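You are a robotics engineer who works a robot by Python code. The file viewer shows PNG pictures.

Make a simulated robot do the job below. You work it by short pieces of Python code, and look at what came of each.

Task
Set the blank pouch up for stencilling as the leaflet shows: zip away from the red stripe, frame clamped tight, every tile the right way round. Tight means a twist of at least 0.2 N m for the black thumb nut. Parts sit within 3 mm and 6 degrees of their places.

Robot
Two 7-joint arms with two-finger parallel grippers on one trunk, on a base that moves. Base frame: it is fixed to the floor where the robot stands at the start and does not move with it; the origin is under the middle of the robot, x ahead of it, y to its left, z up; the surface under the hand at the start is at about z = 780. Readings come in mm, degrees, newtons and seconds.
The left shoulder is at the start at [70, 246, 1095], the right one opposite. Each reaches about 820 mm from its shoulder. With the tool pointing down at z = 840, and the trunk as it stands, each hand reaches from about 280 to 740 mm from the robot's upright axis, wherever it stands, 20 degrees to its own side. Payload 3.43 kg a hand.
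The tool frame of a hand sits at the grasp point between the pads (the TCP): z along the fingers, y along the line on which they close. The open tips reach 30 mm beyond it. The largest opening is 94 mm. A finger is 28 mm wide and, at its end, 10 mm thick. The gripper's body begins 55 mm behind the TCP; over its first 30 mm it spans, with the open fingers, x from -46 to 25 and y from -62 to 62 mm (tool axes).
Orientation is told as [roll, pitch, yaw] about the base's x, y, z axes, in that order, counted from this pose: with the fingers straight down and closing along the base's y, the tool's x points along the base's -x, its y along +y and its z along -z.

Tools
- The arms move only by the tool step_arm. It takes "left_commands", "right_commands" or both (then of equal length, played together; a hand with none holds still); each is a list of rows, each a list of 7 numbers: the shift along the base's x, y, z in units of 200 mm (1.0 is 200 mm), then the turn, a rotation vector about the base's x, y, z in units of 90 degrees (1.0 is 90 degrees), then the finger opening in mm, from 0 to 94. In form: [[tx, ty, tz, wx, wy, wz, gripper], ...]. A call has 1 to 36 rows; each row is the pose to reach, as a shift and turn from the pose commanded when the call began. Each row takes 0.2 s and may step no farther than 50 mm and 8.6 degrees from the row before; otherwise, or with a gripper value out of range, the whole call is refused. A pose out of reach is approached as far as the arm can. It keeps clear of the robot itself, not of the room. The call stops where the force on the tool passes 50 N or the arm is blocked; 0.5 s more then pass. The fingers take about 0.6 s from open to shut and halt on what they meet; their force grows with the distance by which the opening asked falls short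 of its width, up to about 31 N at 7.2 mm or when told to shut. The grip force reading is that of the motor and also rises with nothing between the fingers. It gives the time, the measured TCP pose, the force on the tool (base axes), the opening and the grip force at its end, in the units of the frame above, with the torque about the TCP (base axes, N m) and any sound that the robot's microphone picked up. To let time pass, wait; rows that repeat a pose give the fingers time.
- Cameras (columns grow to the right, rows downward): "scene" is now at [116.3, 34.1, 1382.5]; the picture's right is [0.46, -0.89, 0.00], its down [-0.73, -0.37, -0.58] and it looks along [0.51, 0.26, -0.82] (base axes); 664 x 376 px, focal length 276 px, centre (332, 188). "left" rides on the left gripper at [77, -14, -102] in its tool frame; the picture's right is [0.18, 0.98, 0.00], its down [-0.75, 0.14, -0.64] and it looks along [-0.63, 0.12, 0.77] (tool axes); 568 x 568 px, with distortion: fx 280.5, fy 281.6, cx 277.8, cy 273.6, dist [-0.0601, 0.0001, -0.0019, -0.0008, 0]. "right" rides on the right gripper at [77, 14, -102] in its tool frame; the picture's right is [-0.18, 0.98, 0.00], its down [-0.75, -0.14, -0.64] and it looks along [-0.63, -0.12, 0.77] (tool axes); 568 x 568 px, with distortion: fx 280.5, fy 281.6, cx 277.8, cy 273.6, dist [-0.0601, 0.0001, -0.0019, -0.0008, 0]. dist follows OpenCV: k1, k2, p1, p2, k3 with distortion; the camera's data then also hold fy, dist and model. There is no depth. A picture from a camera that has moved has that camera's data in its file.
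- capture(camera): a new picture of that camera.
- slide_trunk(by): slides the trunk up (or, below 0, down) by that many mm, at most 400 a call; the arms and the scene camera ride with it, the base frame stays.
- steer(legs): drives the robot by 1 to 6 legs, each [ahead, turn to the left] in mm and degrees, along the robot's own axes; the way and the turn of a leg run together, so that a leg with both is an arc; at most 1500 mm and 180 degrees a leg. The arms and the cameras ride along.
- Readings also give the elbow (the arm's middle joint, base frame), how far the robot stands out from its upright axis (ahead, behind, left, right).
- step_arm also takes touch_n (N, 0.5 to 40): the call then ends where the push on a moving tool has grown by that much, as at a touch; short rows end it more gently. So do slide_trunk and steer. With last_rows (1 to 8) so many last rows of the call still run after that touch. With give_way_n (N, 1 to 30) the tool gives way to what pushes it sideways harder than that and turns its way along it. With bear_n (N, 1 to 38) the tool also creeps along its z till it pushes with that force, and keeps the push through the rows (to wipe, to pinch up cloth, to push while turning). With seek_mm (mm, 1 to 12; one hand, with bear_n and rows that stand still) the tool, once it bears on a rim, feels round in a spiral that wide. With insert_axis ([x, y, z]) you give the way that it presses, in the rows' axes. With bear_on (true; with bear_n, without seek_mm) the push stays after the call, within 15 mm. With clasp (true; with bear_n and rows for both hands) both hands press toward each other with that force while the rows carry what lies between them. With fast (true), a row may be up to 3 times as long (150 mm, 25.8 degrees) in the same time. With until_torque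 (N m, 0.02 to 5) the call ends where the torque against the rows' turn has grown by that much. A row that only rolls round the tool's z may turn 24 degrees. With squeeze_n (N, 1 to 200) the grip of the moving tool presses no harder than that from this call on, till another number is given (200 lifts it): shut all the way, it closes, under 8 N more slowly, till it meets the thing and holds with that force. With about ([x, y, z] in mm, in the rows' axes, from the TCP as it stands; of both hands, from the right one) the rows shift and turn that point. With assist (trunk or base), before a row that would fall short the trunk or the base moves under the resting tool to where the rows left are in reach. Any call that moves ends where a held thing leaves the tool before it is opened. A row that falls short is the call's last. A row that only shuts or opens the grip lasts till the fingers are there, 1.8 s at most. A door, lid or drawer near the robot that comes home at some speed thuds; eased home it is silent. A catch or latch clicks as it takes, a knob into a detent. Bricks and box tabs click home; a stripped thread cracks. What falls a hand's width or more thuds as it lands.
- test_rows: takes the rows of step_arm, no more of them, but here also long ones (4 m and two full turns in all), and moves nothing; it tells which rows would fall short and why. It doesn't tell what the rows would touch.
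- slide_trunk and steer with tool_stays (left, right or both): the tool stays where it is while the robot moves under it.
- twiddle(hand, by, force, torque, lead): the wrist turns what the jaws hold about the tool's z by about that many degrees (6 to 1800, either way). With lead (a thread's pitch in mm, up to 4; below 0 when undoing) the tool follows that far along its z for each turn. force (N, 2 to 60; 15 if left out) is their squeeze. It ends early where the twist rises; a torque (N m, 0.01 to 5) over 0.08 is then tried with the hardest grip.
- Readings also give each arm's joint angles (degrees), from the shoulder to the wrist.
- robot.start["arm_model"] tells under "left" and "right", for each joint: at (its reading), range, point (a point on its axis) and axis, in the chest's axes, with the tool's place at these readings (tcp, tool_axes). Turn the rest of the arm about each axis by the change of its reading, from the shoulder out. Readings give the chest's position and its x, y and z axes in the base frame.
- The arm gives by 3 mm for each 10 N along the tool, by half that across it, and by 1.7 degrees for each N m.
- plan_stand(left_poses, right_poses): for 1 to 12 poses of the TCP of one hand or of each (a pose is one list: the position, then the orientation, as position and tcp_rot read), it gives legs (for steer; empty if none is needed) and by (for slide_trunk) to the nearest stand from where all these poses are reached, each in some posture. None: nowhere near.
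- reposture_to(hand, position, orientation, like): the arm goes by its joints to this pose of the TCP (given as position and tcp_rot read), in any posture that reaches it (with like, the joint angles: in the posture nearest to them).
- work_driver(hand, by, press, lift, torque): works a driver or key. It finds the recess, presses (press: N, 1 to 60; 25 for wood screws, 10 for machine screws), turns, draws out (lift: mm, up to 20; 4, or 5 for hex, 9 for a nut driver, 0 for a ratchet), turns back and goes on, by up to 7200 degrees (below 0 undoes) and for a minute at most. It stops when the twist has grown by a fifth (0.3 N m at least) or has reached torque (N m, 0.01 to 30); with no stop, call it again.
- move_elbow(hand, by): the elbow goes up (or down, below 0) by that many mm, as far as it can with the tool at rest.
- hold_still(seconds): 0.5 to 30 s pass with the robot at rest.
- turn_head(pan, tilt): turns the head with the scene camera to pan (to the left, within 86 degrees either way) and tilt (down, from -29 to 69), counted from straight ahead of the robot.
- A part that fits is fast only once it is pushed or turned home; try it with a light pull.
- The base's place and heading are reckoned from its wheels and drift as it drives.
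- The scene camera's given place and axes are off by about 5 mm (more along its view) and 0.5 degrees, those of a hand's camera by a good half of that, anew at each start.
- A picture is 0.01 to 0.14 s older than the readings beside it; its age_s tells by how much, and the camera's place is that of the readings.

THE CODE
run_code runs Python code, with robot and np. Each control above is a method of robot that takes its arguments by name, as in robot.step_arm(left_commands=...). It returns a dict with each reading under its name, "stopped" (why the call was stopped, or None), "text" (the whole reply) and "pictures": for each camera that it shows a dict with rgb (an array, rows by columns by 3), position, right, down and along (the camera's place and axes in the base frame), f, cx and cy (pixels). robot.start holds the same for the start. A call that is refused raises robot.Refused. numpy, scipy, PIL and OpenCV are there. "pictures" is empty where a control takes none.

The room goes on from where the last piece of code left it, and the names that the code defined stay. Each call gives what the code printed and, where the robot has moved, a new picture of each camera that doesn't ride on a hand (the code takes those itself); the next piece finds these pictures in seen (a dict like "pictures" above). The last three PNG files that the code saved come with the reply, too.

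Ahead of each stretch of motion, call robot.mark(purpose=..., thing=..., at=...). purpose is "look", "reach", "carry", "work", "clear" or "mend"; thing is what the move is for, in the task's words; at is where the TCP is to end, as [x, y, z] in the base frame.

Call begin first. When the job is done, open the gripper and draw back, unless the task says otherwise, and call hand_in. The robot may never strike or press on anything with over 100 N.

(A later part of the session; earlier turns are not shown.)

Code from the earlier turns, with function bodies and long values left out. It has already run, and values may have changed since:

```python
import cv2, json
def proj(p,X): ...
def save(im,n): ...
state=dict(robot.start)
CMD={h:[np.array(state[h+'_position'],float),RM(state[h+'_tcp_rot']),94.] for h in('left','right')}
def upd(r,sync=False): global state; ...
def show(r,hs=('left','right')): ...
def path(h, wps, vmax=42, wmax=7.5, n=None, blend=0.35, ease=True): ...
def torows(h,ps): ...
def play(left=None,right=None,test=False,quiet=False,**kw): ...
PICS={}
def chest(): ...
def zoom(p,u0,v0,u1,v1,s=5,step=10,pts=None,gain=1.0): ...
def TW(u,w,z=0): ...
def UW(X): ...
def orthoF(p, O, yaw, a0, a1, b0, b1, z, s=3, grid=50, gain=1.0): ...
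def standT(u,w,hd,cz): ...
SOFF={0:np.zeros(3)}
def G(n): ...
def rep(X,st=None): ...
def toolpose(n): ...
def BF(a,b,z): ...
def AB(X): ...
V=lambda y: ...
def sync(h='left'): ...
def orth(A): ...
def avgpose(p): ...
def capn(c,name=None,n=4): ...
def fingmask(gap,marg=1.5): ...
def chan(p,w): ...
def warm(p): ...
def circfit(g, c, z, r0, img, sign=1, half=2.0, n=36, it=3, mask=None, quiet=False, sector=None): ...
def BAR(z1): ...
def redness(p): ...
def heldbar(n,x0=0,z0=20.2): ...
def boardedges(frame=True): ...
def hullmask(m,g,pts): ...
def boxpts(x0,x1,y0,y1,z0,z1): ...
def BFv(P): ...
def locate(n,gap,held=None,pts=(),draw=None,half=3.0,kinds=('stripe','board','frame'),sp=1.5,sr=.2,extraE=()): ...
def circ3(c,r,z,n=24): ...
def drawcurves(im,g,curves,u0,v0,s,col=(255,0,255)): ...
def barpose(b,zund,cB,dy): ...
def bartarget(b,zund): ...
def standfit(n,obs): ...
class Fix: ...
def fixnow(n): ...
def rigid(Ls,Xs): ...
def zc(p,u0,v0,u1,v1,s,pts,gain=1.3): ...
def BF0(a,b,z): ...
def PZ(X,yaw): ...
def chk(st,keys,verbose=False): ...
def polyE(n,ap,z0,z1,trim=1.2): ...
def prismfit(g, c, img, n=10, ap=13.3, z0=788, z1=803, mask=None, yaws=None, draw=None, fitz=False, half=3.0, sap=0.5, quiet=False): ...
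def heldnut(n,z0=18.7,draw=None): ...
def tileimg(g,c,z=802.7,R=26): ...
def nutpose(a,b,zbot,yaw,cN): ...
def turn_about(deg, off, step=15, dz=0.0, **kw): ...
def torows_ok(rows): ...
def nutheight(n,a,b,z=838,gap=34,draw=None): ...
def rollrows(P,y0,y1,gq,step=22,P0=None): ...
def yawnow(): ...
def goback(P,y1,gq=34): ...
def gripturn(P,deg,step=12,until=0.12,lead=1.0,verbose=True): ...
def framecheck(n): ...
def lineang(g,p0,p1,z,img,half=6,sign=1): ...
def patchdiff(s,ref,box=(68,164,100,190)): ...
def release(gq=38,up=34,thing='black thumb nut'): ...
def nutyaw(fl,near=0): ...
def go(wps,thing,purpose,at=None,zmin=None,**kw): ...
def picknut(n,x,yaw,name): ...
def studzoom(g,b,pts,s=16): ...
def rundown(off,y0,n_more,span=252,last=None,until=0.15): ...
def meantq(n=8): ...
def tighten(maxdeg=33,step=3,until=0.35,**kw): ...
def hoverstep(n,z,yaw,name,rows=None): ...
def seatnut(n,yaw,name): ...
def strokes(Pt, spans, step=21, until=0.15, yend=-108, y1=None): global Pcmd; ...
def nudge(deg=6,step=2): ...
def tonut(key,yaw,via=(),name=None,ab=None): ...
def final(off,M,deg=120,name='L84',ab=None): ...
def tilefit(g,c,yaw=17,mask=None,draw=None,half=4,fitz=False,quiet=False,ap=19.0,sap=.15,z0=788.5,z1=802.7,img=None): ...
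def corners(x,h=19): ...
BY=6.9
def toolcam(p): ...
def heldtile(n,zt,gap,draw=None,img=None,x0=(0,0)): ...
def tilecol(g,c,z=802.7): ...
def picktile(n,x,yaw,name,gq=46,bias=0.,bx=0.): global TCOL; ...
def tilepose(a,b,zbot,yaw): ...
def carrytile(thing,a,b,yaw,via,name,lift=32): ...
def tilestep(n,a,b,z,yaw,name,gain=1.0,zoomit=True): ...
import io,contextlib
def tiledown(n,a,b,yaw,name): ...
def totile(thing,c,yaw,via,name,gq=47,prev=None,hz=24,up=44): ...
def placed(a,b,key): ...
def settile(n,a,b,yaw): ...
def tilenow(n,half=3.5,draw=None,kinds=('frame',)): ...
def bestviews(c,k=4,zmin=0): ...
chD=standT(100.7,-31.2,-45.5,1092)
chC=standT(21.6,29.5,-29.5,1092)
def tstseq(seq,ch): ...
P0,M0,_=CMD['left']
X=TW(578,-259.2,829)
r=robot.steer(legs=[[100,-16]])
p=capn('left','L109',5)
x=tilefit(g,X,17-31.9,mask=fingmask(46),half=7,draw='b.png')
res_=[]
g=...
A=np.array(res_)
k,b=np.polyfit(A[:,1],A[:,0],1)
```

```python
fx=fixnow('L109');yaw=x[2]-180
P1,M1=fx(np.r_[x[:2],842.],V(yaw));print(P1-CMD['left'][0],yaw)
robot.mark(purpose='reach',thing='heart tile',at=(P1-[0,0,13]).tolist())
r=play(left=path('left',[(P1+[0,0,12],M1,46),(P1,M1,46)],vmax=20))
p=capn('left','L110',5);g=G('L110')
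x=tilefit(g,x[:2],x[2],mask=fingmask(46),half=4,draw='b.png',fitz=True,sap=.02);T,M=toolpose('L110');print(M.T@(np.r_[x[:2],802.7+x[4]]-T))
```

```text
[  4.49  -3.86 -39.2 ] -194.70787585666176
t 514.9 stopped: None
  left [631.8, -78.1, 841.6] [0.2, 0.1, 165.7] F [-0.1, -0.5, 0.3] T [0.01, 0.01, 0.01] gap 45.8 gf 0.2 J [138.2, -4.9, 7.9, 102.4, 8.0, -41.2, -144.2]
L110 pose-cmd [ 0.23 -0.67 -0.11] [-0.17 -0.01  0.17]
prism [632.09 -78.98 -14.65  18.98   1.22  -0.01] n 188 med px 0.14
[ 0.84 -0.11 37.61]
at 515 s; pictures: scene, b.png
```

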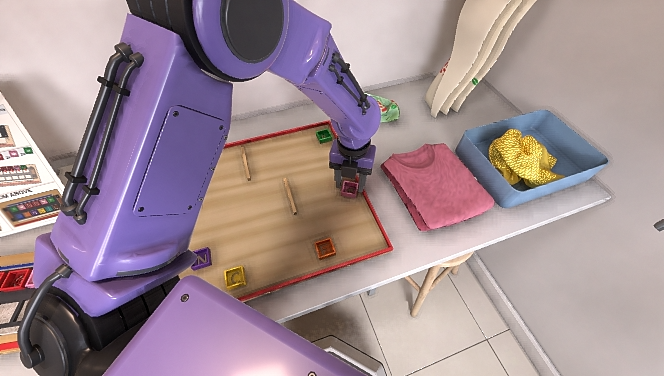

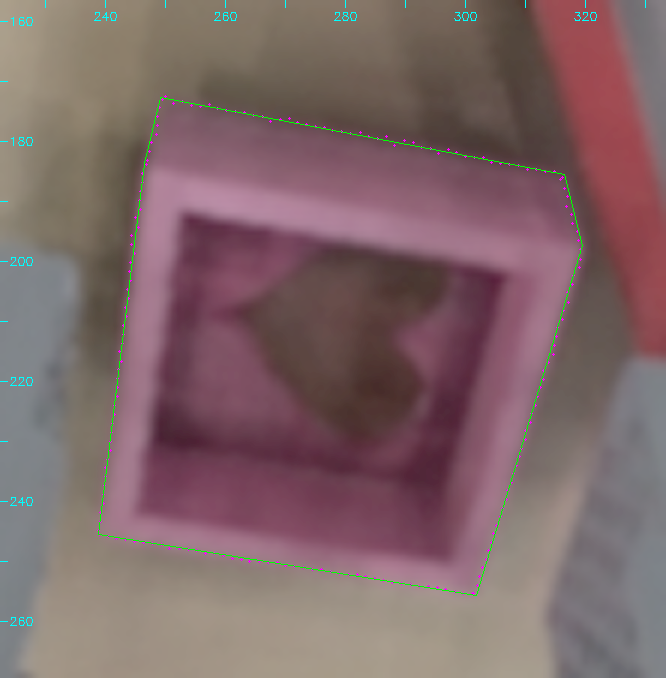

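```python
TCOL=tilecol(G('L110'),x)
P0,M0,_=CMD['left'];P1=P0+M@np.array([0.2,-0.1,12.6])
with contextlib.redirect_stdout(io.StringIO()): r=play(left=[(P0+(P1-P0)*k,M0,46) for k in(.35,.65,.87,1)],touch_n=2.5)
show(r,['left'])
P1=CMD['left'][0]+([0,0,.4] if r['stopped'] else 0)
r=play(left=[(P1,CMD['left'][1],0)])
p=capn('left','L111',4);T,M=toolpose('L111');cT,yT=heldtile('L111',T[2]-802.9,r['left_finger_gap'],draw='b.png')
```

```text
t 516.0 stopped: None
  left [631.8, -78.6, 831.5] [0.2, 0.2, 165.7] F [1.7, 0.3, 0.5] T [-0.02, -0.04, 0.03] gap 45.7 gf 0.0 J [136.5, -5.0, 7.8, 102.0, 7.3, -39.5, -144.4]
t 516.6 stopped: None
  left [631.4, -78.7, 831.5] [0.2, 0.3, 165.5] F [1.2, -0.6, 2.4] T [-0.04, -0.06, 0.05] gap 36.8 gf 31.3 J [136.5, -5.2, 7.8, 102.0, 7.2, -39.5, -144.4]
L111 pose-cmd [ 0.21 -1.52  1.84] [-0.19 -0.27  0.06]
tile in tool [ 0.03  0.39 27.98] yaw 0.67 ap 19.39
at 517 s; pictures: scene, b.png
```

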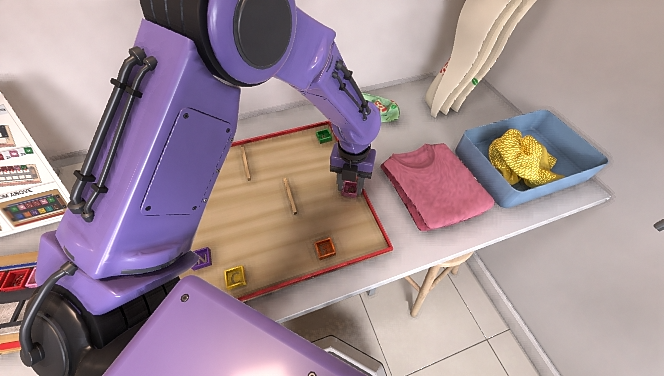

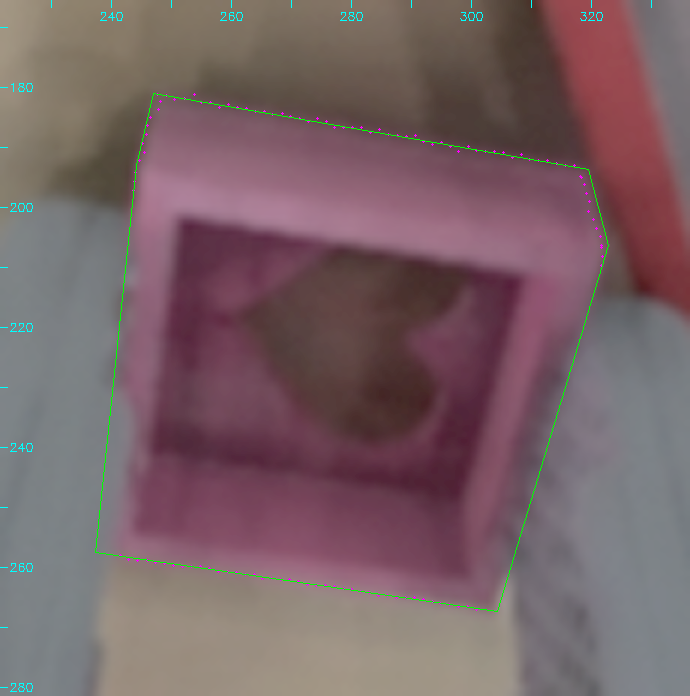

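```python
P0,M0,_=CMD['left'];P1=P0-[0,0,2.4]
robot.mark(purpose='mend',thing='heart tile',at=P1.tolist())
r=play(left=[(P0,M0,42)],quiet=True)
with contextlib.redirect_stdout(io.StringIO()): r=play(left=[(P1,M0,42)],touch_n=2.5)
show(r,['left'])
P1=CMD['left'][0]+([0,0,.3] if r['stopped'] else 0)
r=play(left=[(P1,CMD['left'][1],0)])
p=capn('left','L112',4);T,M=toolpose('L112');cT,yT=heldtile('L112',T[2]-803.0,r['left_finger_gap'],draw='b.png')
```

```text
t 518.3 stopped: stopped in row 1 (left hand): the force on the tool changed by as much as was asked; the commanded pose now lies on the row's line, as far along as the tool got
  left [631.6, -78.6, 831.5] [0.1, -0.1, 165.3] F [0.2, 0.8, -0.2] T [0.02, -0.02, 0.01] gap 41.9 gf 0.1 J [136.3, -4.8, 7.9, 101.7, 7.2, -40.1, -144.3]
t 519.1 stopped: None
  left [631.0, -78.1, 829.7] [0.1, -0.1, 165.3] F [-0.6, 0.6, 0.8] T [0.01, 0.0, -0.01] gap 36.9 gf 30.5 J [136.4, -4.7, 7.9, 101.9, 7.1, -40.0, -144.4]
L112 pose-cmd [-0.2   0.46 -1.5 ] [-0.03  0.04  0.03]
tile in tool [ 0.75  0.31 27.3 ] yaw 0.44 ap 19.17
at 519 s; pictures: scene, b.png
```

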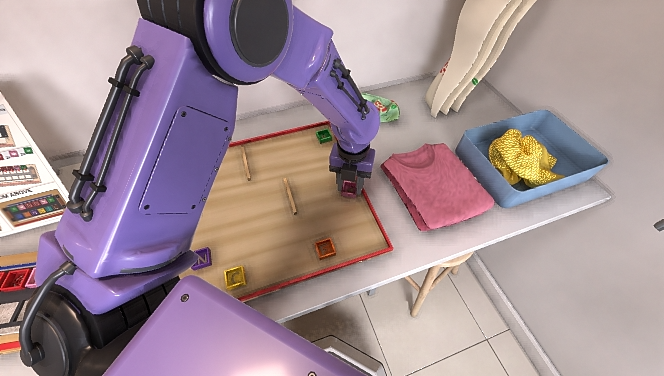

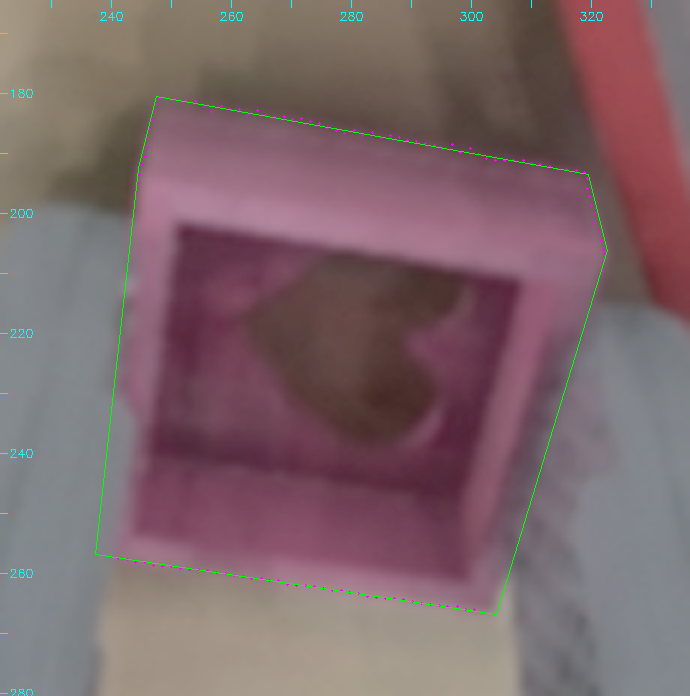

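```python
P0,M0,_=CMD['left']
robot.mark(purpose='carry',thing='heart tile',at=rep(BF(31,69,844)).tolist())
r=play(left=path('left',[(P0+[0,0,30],M0,0)],vmax=14))
p=capn('left','L113',4);c2,y2=heldtile('L113',cT[2],r['left_finger_gap'],draw='b.png')
```

```text
t 520.5 stopped: None
  left [631.7, -77.4, 859.9] [0.1, -0.1, 165.4] F [0.2, 0.7, 0.0] T [0.0, 0.01, 0.0] gap 36.9 gf 31.1 J [140.7, -3.7, 8.6, 102.8, 7.7, -44.1, -142.9]
L113 pose-cmd [-0.07  1.45 -1.58] [-0.07  0.05  0.08]
tile in tool [ 0.85  0.52 27.3 ] yaw 0.58 ap 19.23
at 521 s; pictures: scene, b.png
```

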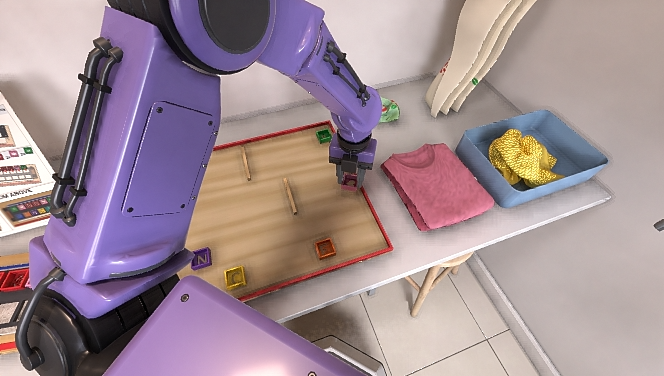

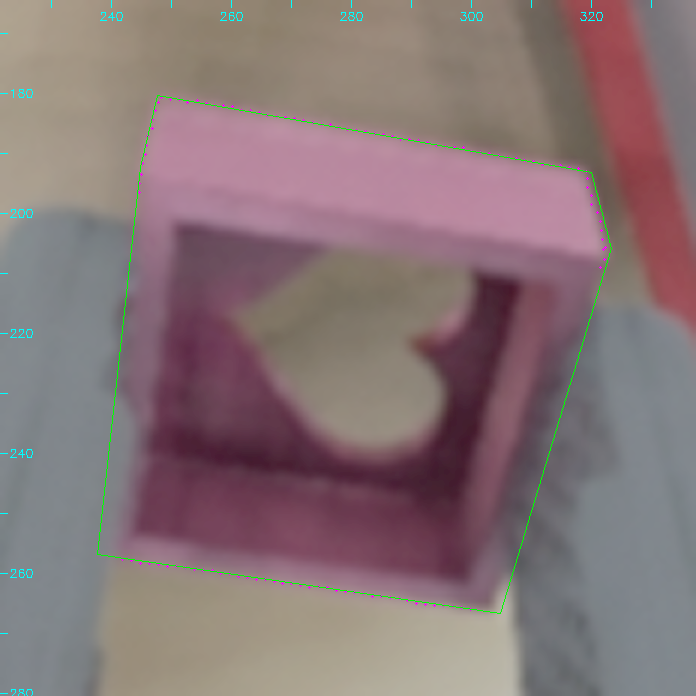

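```python
SOFF[4]=SOFF[3]+[-2.8,-0.85,0];cT=np.array([0.8,0.2,27.3]);yT=0.5;HT=(-22,22,-21,21,20,44)
def carrytile(thing,a,b,yaw,via,name,lift=32,zh=814.5,vmax=42,half=4.5):
    P0,M0,_=CMD['left'];Pn,Mn=tilepose(a,b,zh,yaw);Pn=rep(Pn);tb=cT[2]+14.8
    robot.mark(purpose='carry',thing=thing,at=(Pn-[0,0,zh-802.3]).tolist())
    if lift: r=play(left=path('left',[(P0+[0,0,lift],M0,0)],vmax=22),quiet=True)
    wps=[(rep(v),V(y),0) for v,y in via]+[(Pn+[0,0,844.5-zh],Mn,0),(Pn,Mn,0)]
    rows=path('left',wps,vmax=vmax,wmax=8,blend=.3)
    for q in rows:   # keep the tile over the clamps and the other tiles
        c=AB(q[0]+q[1]@[cT[0],cT[1],0]);zb=q[0][2]-tb
        if abs(c[0])<90 and 122<abs(c[1])<210 and abs(c[1]-b)>7: assert zb>838,(c,zb)
        if abs(c[0])<90 and abs(c[1])<210 and np.hypot(c[0]-a,c[1]-b)>7: assert zb>821,(c,zb)
    t=robot.test_rows(left_commands=torows('left',rows if len(rows)<=36 else rows[::2]))['text'];assert 'every row' in t,t
    r=play(left=rows);p=capn('left',name,5)
    return tilenow(name,half=half,draw='a.png')
c=carrytile('heart tile',31,69,BY-90,[(TW(610,-100,885),-170),(TW(628,150,895),-128),(TW(597,440,897),-92)],'L114',lift=0,zh=821,vmax=38,half=6)
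c2,y2=heldtile('L114',cT[2],37,draw='b.png')
```

```text
t 525.8 stopped: None
  left [405.2, 706.0, 860.2] [-0.2, 0.3, -83.5] F [-0.7, -0.9, 0.1] T [-0.01, -0.02, -0.02] gap 36.9 gf 30.9 J [164.5, 60.0, -111.1, 75.3, 59.0, -67.2, -164.1]
L114 pose-cmd [ 0.05  2.02 -2.8 ] [0.24 0.21 0.03]
L114 perr [ 0.43  0.16  0.69 -0.08  0.04  0.09] grow [0.   0.   0.54] n [ 0  0 53] med [0.15] tcp in board [ 31.71  69.6  859.98] yaw -90.56
tile bottom [ 31.85  70.54 817.88] yaw -0.06
tile in tool [ 1.1   0.09 27.3 ] yaw 0.22 ap 19.19
at 526 s; pictures: scene, a.png, b.png
```

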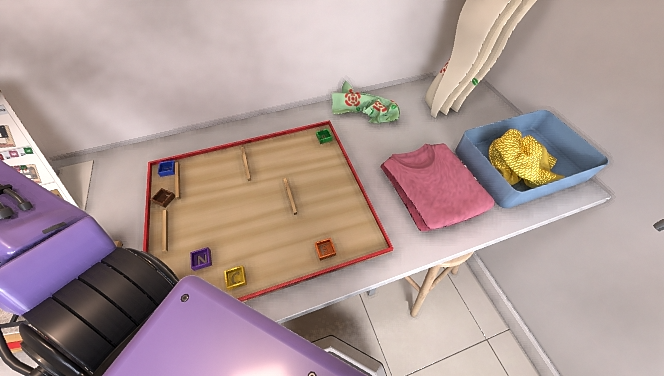

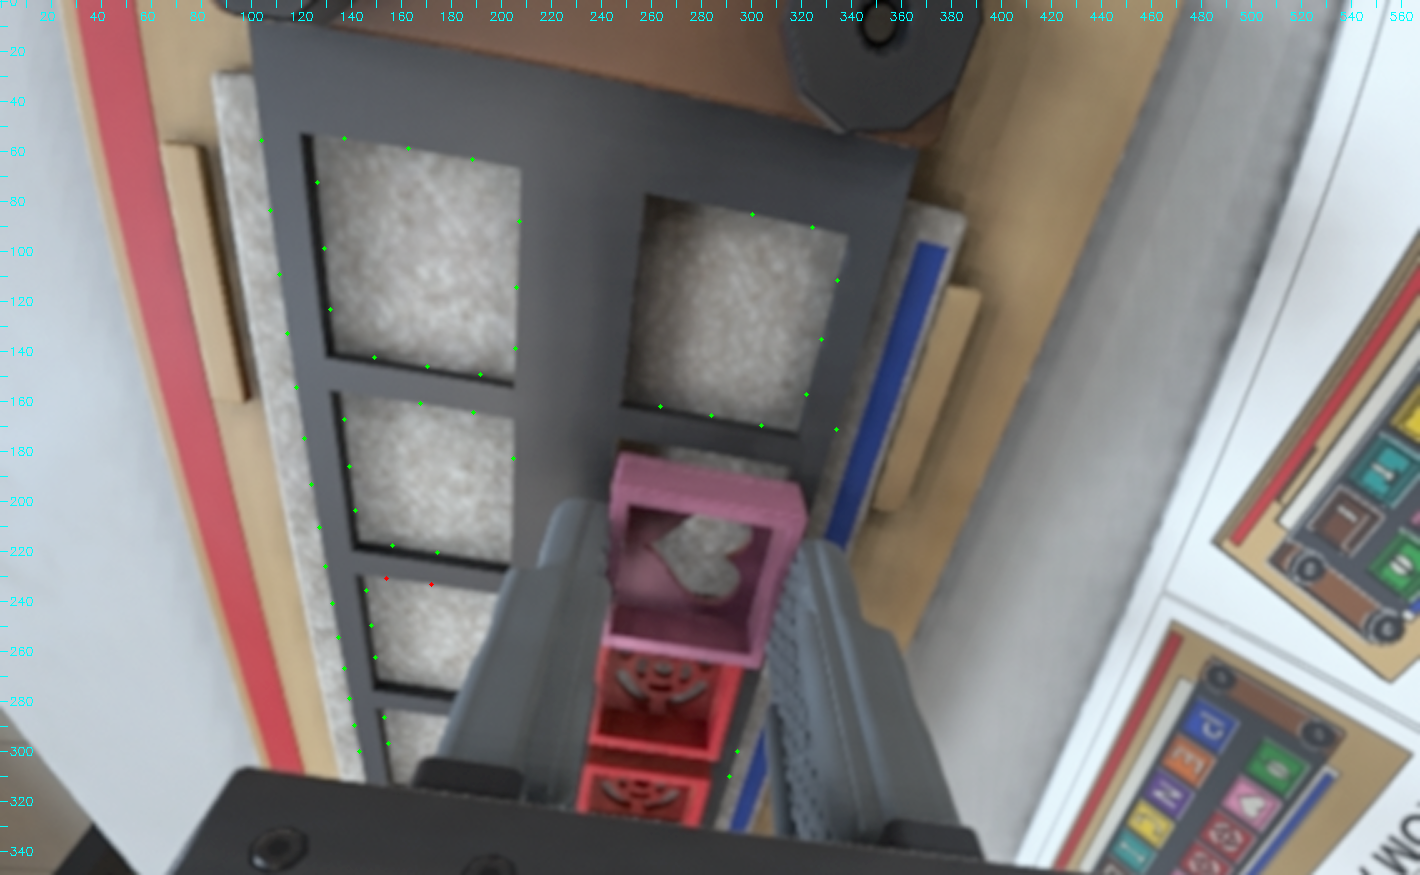

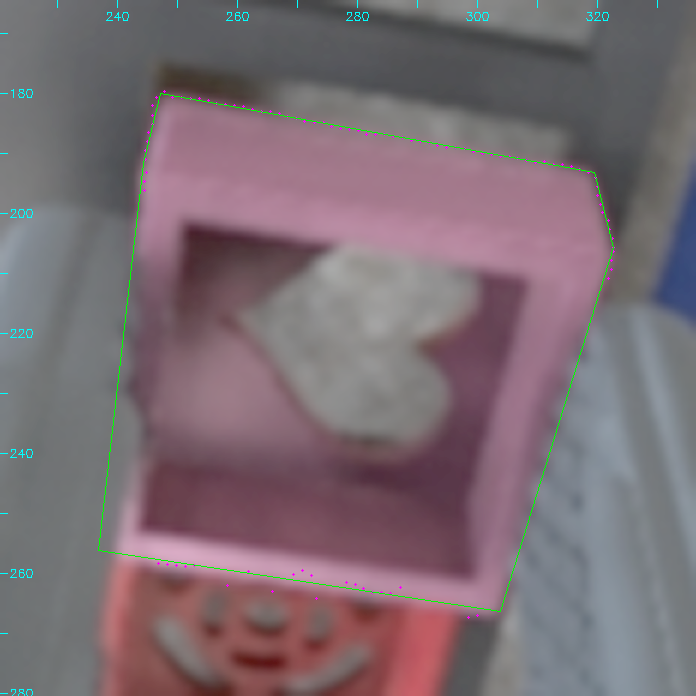

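```python
cT=np.array([0.9,0.2,27.3]);yT=0.4
c=settile('L114',31,69,BY-90)
```

```text
[-0.62 -1.35 -7.88]
t 526.8 stopped: None
  left [403.6, 702.6, 852.7] [-0.3, -0.3, -83.5] F [0.2, -0.4, -0.5] T [0.0, 0.0, 0.0] gap 36.9 gf 31.2 J [160.9, 61.2, -110.0, 75.4, 62.6, -68.4, -165.2]
L115 pose-cmd [-0.62  0.2  -1.96] [-0.12  0.35 -0.07]
L115 perr [ 1.12 -0.53  0.09 -0.02  0.13  0.09] grow [-0.    0.    0.58] n [ 0  0 53] med [0.16] tcp in board [ 30.74  67.76 852.86] yaw -90.44
tile bottom [ 30.86  68.46 810.75] yaw -0.04
[ 0.01  0.35 -0.  ]
t 528.5 stopped: stopped in row 5 (left hand): the force on the tool changed by as much as was asked; the commanded pose now lies on the row's line, as far along as the tool got
  left [404.0, 704.2, 844.8] [-0.1, 0.2, -83.5] F [0.6, 0.1, 0.4] T [-0.02, 0.0, -0.02] gap 36.9 gf 31.0 J [152.9, 63.1, -106.9, 75.5, 69.7, -69.7, -167.7]
L116 pose-cmd [-0.6  -0.29  0.14] [0.02 0.06 0.03]
L116 perr [ 1.07  0.    0.54 -0.09  0.06  0.11] grow [0.  0.  0.6] n [ 0  0 49] med [0.18] tcp in board [ 30.32  68.25 844.65] yaw -90.46
tile bottom [ 30.51  69.26 802.55] yaw -0.06
tile in tool [ 0.36 -0.65 27.3 ] yaw 0.52 ap 18.38
last picture 116 SEATED
at 528 s; pictures: scene, b.png
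```

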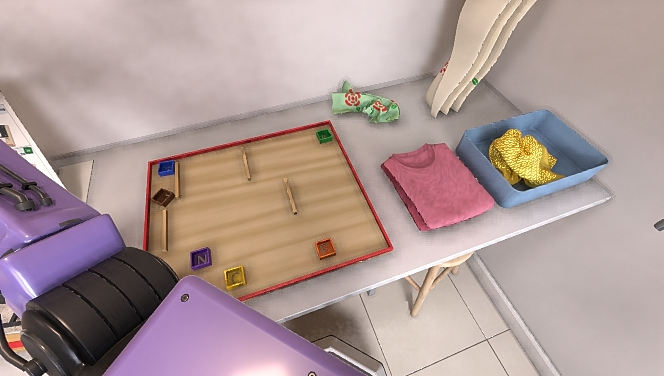

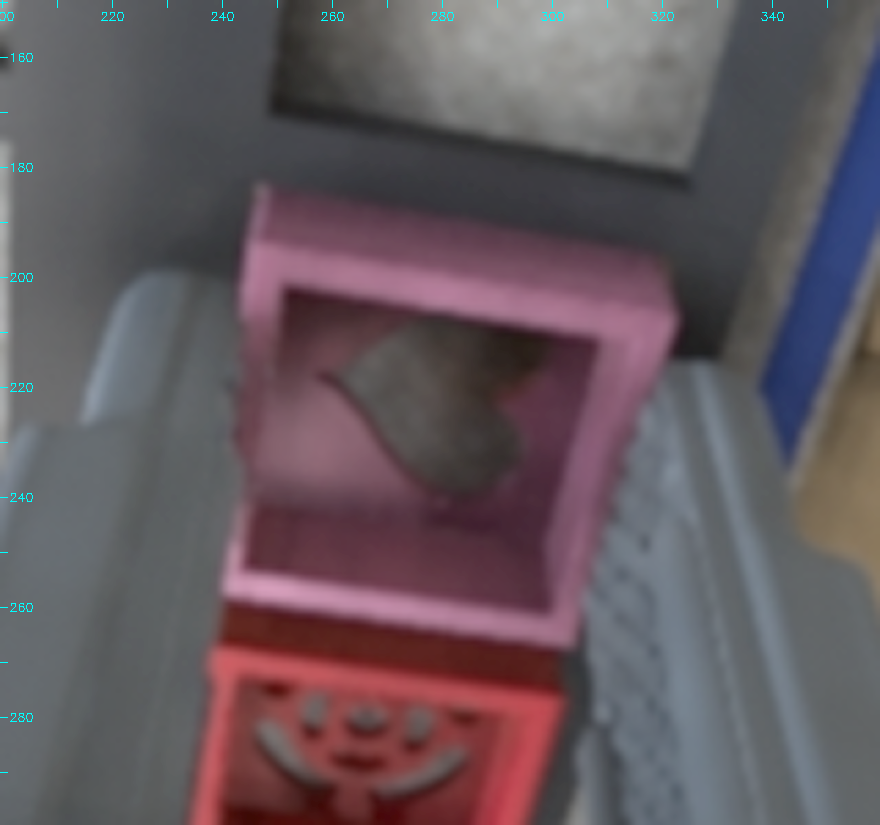

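```python
placed(31,69,'pink2')
s=capn('scene','S116',10);c=TW(787,-257,0)
ims=[]
for n in['S116','S109','S53','S39','S35']:
    g=G(n);im=orthoF(g,c,17,-40,40,-40,40,789,3.4,0,gain=1.8);cv2.putText(im,n,(5,15),0,.5,(0,255,255),1);ims.append(im)
ims2=[]
for n in PICS:
    if n[0]!='L': continue
    g=G(n);X=np.r_[c[:2],795];d=X-g['position']
    if d@g['along']<40 or np.linalg.norm(d)>330: continue
    q=proj(g,X)
    if 0<q[0]<568 and 0<q[1]<340:
        im=orthoF(g,c,17,-40,40,-40,40,789,3.4,0,gain=1.8);cv2.putText(im,n,(5,15),0,.5,(0,255,255),1);ims2.append(im)
ims2=ims2[:5]
while len(ims2)<5: ims2.append(np.zeros_like(ims[0]))
save(np.vstack([np.hstack(ims),np.hstack(ims2)]),'a.png')
```

```text
at 528 s; pictures: a.png
```

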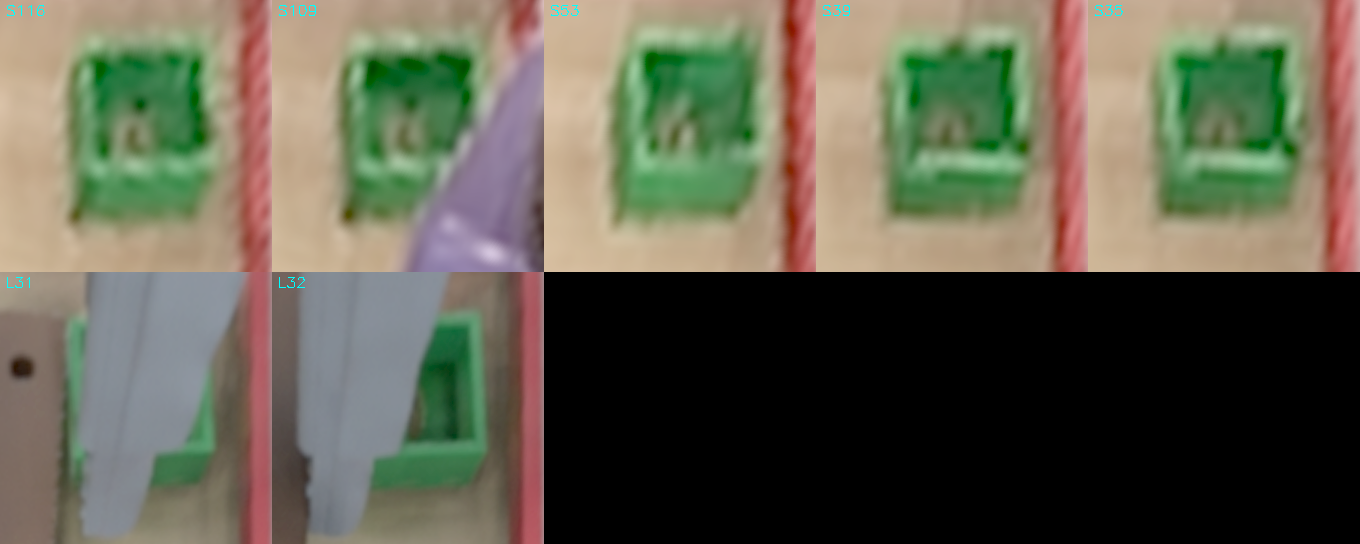

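```python
x=totile('leaf tile',TW(787,-257,0),-71,[(TW(635,280,892),-80),(TW(745,-110,882),-73)],'L117',prev='heart tile',gq=46,up=42)
g=G('L117');save(orthoF(g,x[:2],17,-25,25,-25,25,789.5,12,0,gain=2.0),'c.png')
```

```text
t 534.0 stopped: None
  left [832.4, -14.5, 849.4] [0.3, 0.1, -71.0] F [0.4, -0.1, 0.2] T [0.01, 0.01, 0.05] gap 45.7 gf 0.0 J [109.0, -8.9, -34.2, 54.3, 60.6, -76.3, -44.6]
L117 pose-cmd [ 0.43 -0.41 -0.32] [ 0.12 -0.24  0.05]
prism [827.41 -17.67  19.69  16.46   0.    -0.02] n 143 med px 0.09
tile at [ 786.09 -258.81    0.  ]
at 534 s; pictures: scene, b.png, a.png, c.png
```

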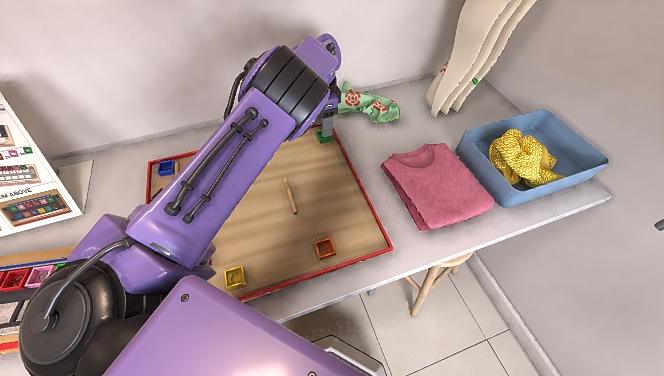

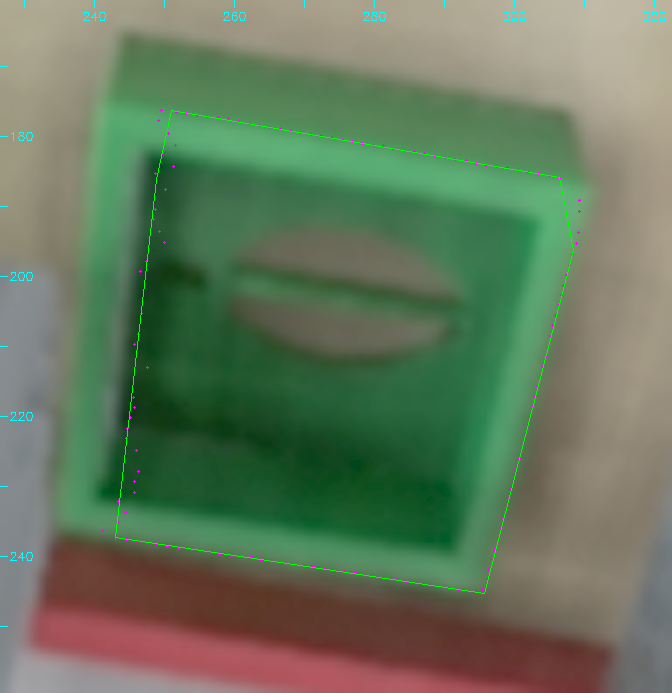

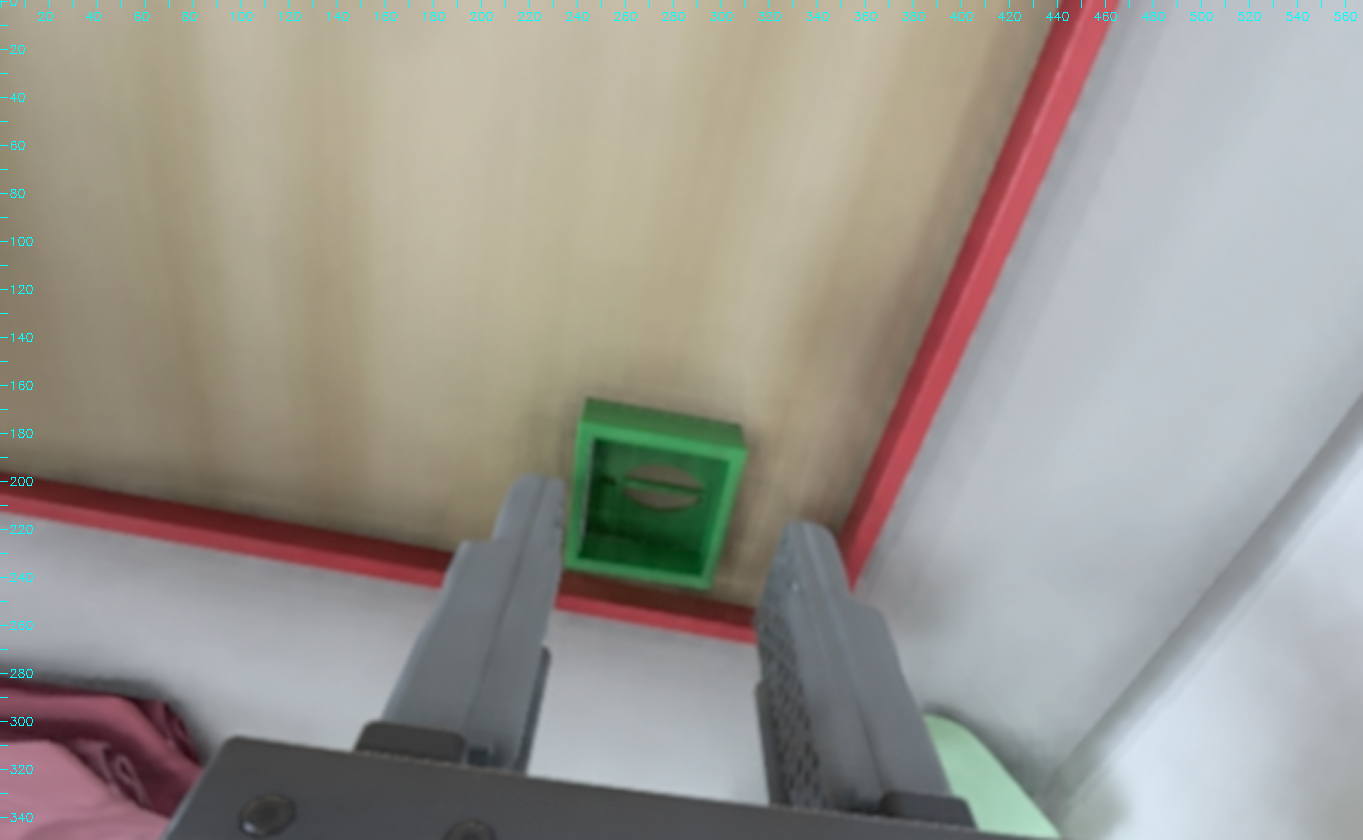

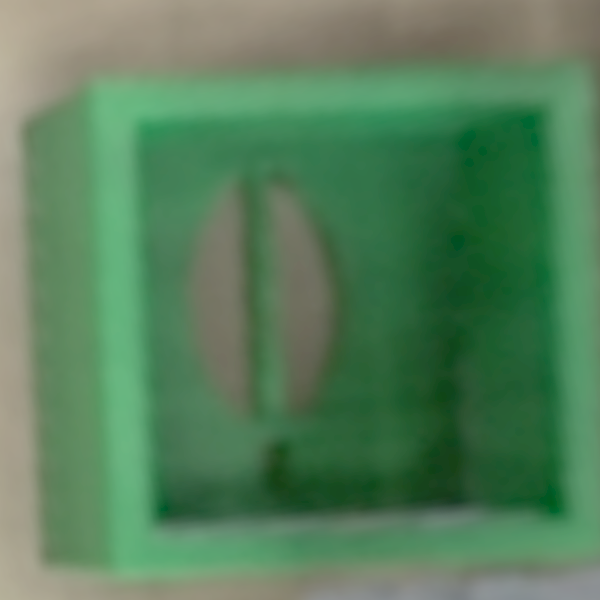

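```python
g=G('L117');x=tilefit(g,TW(783.8,-255.5,0),19.5,mask=fingmask(46),draw='a.png',half=3.5);assert 18.6<x[3]<19.5
cT,yT=picktile('L117',x,x[2]-90,'L118',gq=46)
```

```text
prism [824.04 -16.03  19.51  19.08   0.    -0.45] n 152 med px 0.13
[ -4.14   0.05 -23.68]
t 535.5 stopped: None
  left [827.6, -14.6, 826.4] [0.2, 0.1, -70.4] F [0.0, -0.6, 0.2] T [-0.02, 0.01, -0.05] gap 45.7 gf 0.1 J [107.2, -9.2, -33.7, 55.2, 60.3, -73.3, -45.5]
t 536.6 stopped: None
  left [826.3, -14.4, 826.4] [0.1, -0.3, -70.6] F [-0.7, -0.4, 0.4] T [0.0, 0.02, 0.0] gap 36.8 gf 31.2 J [107.4, -9.0, -33.5, 55.5, 60.4, -73.0, -46.1]
L118 pose-cmd [-0.5  -0.1   0.45] [-0.17 -0.37 -0.04]
tile in tool [-0.13  0.46 23.77] yaw -0.03 ap 19.34
at 537 s; pictures: scene, a.png, b.png
```

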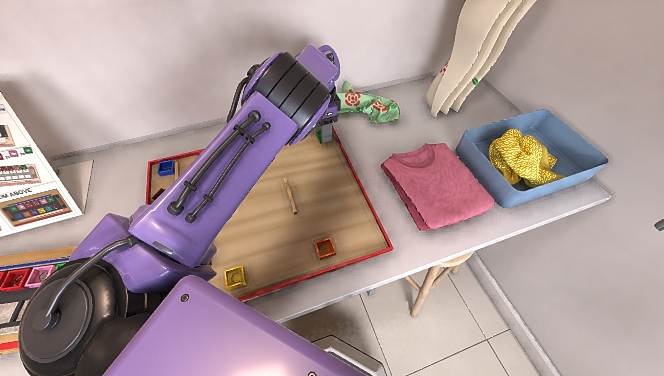

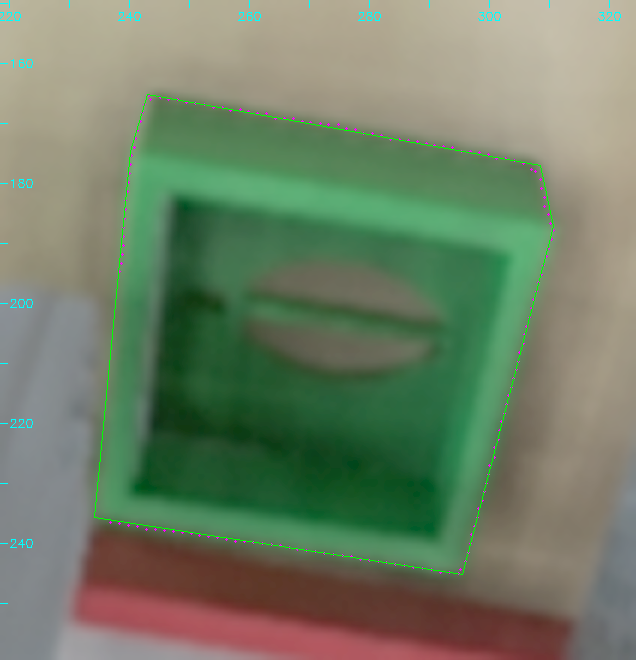

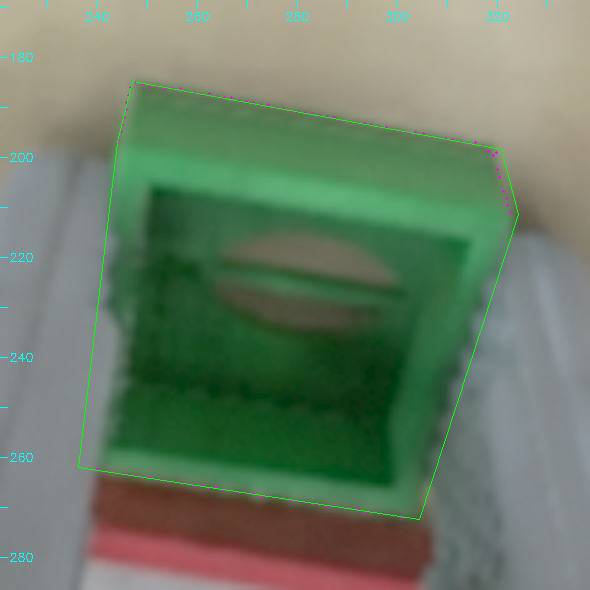

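```python
bx=state['robot x, y, heading'];print(UW([bx[0],bx[1],0]),bx[2]-17, state['chest position'])
for n in('L5','L0'):
    g=G(n)
    try: xx=tilefit(g,TW(803,184,0),17-95,half=5,quiet=True,mask=fingmask(94) if n=='L5' else None);print('P',UW(xx[:3]*[1,1,0]),xx[2]-17,xx[3])
    except Exception as e: print(e)
for n in('L5','L72','L85'):
    g=G(n);xx=tilefit(g,TW(704,193,0),17+48.5,half=5,quiet=True,img=chan(g,[0,1,0]));print('L',UW(xx[:3]*[1,1,0]),xx[2]-17,xx[3])
for st in[(21.6,29.5,-29.5),(14,29.5,-29.5),(12,20,-29.5),(8,25,-29.5)]:
    ch=standT(*st,1092);print(st)
    print('  I',tstseq([(TW(600,200,885),-70),(TW(490,185,870),-115),(TW(450,182,850),-123.5),(TW(450,182,826),-123.5)],ch)[:150])
    print('  P',tstseq([(TW(700,190,885),-100),(TW(804,184,855),-168),(TW(804,184,829),-168)],ch)[:150])
    print('  E',tstseq([(TW(560,100,885),-70),(TW(444,-150,850),-73),(TW(444,-150,826),-73)],ch)[:150])
```

```text
[108.29 -28.19   0.  ] -45.4 [108.8, 5.4, 1090.1]
P [802.58 184.95  -0.  ] -96.82510601932657 19.164081922467147
P [804.49 184.08  -0.  ] -96.1683412621225 19.37047340139127
L [707.59 196.71   0.  ] 48.921991307768195 19.48153743553847
L [706.44 196.37   0.  ] 48.47677777962549 18.89578189477886
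L [705.16 198.88   0.  ] 48.45699307862688 18.686342134836934
(21.6, 29.5, -29.5)
  I every row is in reach
  P every row is in reach
  E every row is in reach
(14, 29.5, -29.5)
  I every row is in reach
  P every row is in reach
  E every row is in reach
(12, 20, -29.5)
  I every row is in reach
  P every row is in reach
  E every row is in reach
(8, 25, -29.5)
  I every row is in reach
  P every row is in reach
  E every row is in reach
at 537 s; pictures: scene
```

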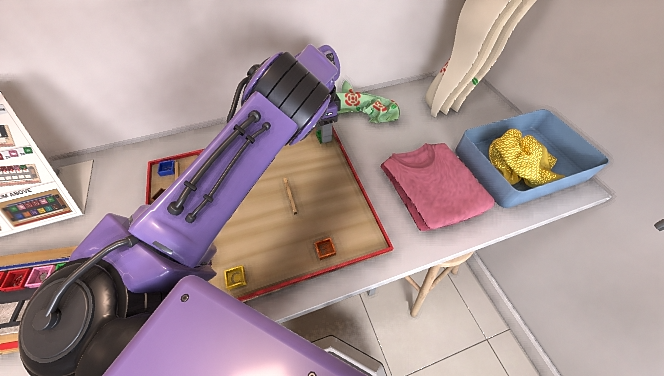

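```python
ok=True
for st in[(17,41,-29.5),(22,38,-29.5)]:
    ch=standT(*st,1092);print(st)
    for nm,seq in(('I',[(TW(600,200,885),-70),(TW(490,185,870),-115),(TW(450,182,850),-123.5),(TW(450,182,826),-123.5)]),('P',[(TW(700,190,885),-100),(TW(804,184,855),-168),(TW(804,184,829),-168)]),('E',[(TW(560,100,885),-70),(TW(444,-150,850),-73),(TW(444,-150,826),-73)])):
        t=tstseq(seq,ch);print(nm,t[:150]);ok&='every' in t
if ok:
    P0,M0,_=CMD['left'];cT[1]=0.15
    robot.mark(purpose='carry',thing='leaf tile',at=rep(BF(31,115,841)).tolist())
    r=play(left=path('left',[(P0+[0,0,25],M0,0),(P0+[-25,20,55],M0,0)],vmax=24),quiet=True)
    r=robot.steer(legs=[[-109,16]]);upd(r,True);sync();bx=r['robot x, y, heading'];print(r['stopped'],UW([bx[0],bx[1],0]),bx[2]-17,UW(r['left_position']),r['left_tcp_rot'])
    CURST=5;SOFF[5]=SOFF[3].copy()
    p=capn('left','L119',5);s=capn('scene','S119',4);save(zoom(p,0,0,568,350,2.4,gain=1.4),'a.png')
```

```text
(17, 41, -29.5)
I every row is in reach
P every row is in reach
E every row is in reach
(22, 38, -29.5)
I every row is in reach
P every row is in reach
E every row is in reach
None [17.4 36.4  0. ] -29.3 [709.84  28.82 881.9 ] [-0.1, 0.1, -54.2]
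L119 pose-cmd [ 0.34  0.19 -0.01] [-0.01 -0.02 -0.06]
at 540 s; pictures: scene, a.png
```

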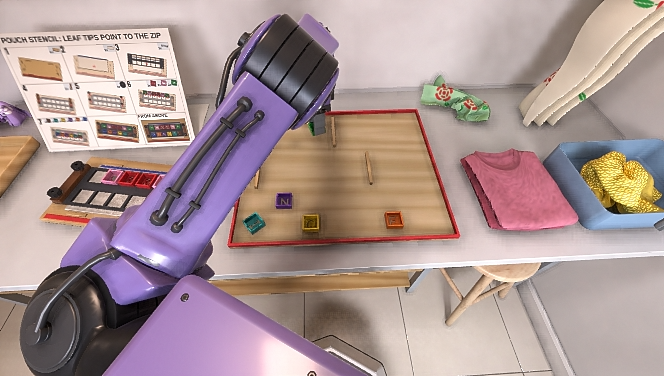

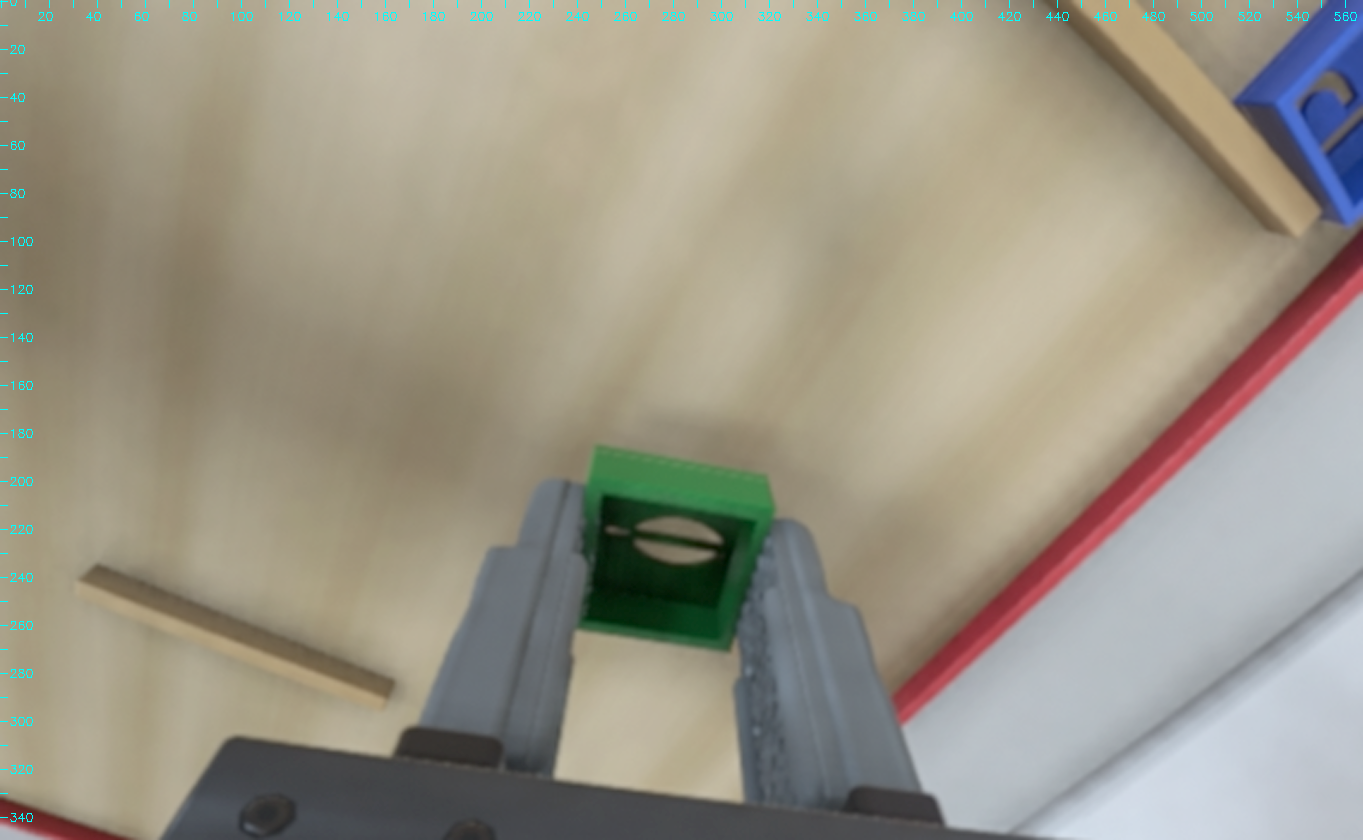

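```python
def regscene(n,ref,centres,z=797,h=35):
    D=[]
    for c in centres:
        a=orthoF(G(n),c,0,-h,h,-h,h,z,2,0).astype(np.float32);b=orthoF(G(ref),c,0,-h,h,-h,h,z,2,0).astype(np.float32)
        t=b[24:-24,24:-24];R=cv2.matchTemplate(a,t,cv2.TM_CCOEFF_NORMED);_,mx,_,(j,i)=cv2.minMaxLoc(R)
        d=np.array([-(i-24)/2,-(j-24)/2]);print(UW(c).round(),d,round(mx,2));D.append((c[:2],d,mx))
    return D
D=regscene('S119','S108',[TW(444,46,0),TW(444,-150,0),TW(510,114,0),TW(450,182,0),TW(400,-290,0),TW(838,-290,0)])
D=regscene('S119','S53',[TW(444,-150,0),TW(450,182,0),TW(400,-290,0),TW(838,-290,0),TW(400,228,0)])
```

```text
[444.  46.   0.] [0.5 0. ] 0.71
[ 444. -150.    0.] [0. 0.] 0.91
[510. 114.   0.] [0. 0.] 0.9
[450. 182.   0.] [0.  0.5] 0.91
[ 400. -290.    0.] [-0.5  0. ] 0.98
[ 838. -290.    0.] [ 0. -1.] 0.98
[ 444. -150.    0.] [-0.5  0. ] 0.92
[450. 182.   0.] [0.  0.5] 0.9
[ 400. -290.    0.] [-1.  0.] 0.98
[ 838. -290.    0.] [1. 0.] 0.98
[400. 228.   0.] [-0.5  0. ] 0.98
at 540 s; pictures: none, as the robot has not moved
```

```python
HT=(-22,22,-21,21,20,41)
c=carrytile('leaf tile',31,115,BY-90,[(TW(640,280,895),-68),(TW(597,545,890),-81)],'L120',lift=0,zh=816.5,half=5)
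c2,y2=heldtile('L120',cT[2],37,draw='b.png')
```

```text
t 544.3 stopped: None
  left [397.9, 751.2, 855.2] [-0.1, 0.1, -83.3] F [0.8, 0.5, -0.6] T [0.0, 0.04, -0.02] gap 36.8 gf 31.0 J [134.4, 48.4, -62.7, 66.1, 46.3, -67.5, -139.2]
L120 pose-cmd [ 0.78  1.66 -0.42] [ 0.02  0.09 -0.26]
L120 perr [-1.81  0.1   0.07  0.02 -0.06 -0.06] grow [0.   0.   0.54] n [ 0  0 21] med [0.09] tcp in board [ 29.94 116.25 854.66] yaw -90.27
tile bottom [ 29.97 116.15 816.08] yaw -0.29
tile in tool [ 0.2   0.1  23.77] yaw 0.09 ap 19.11
at 544 s; pictures: scene, a.png, b.png
```

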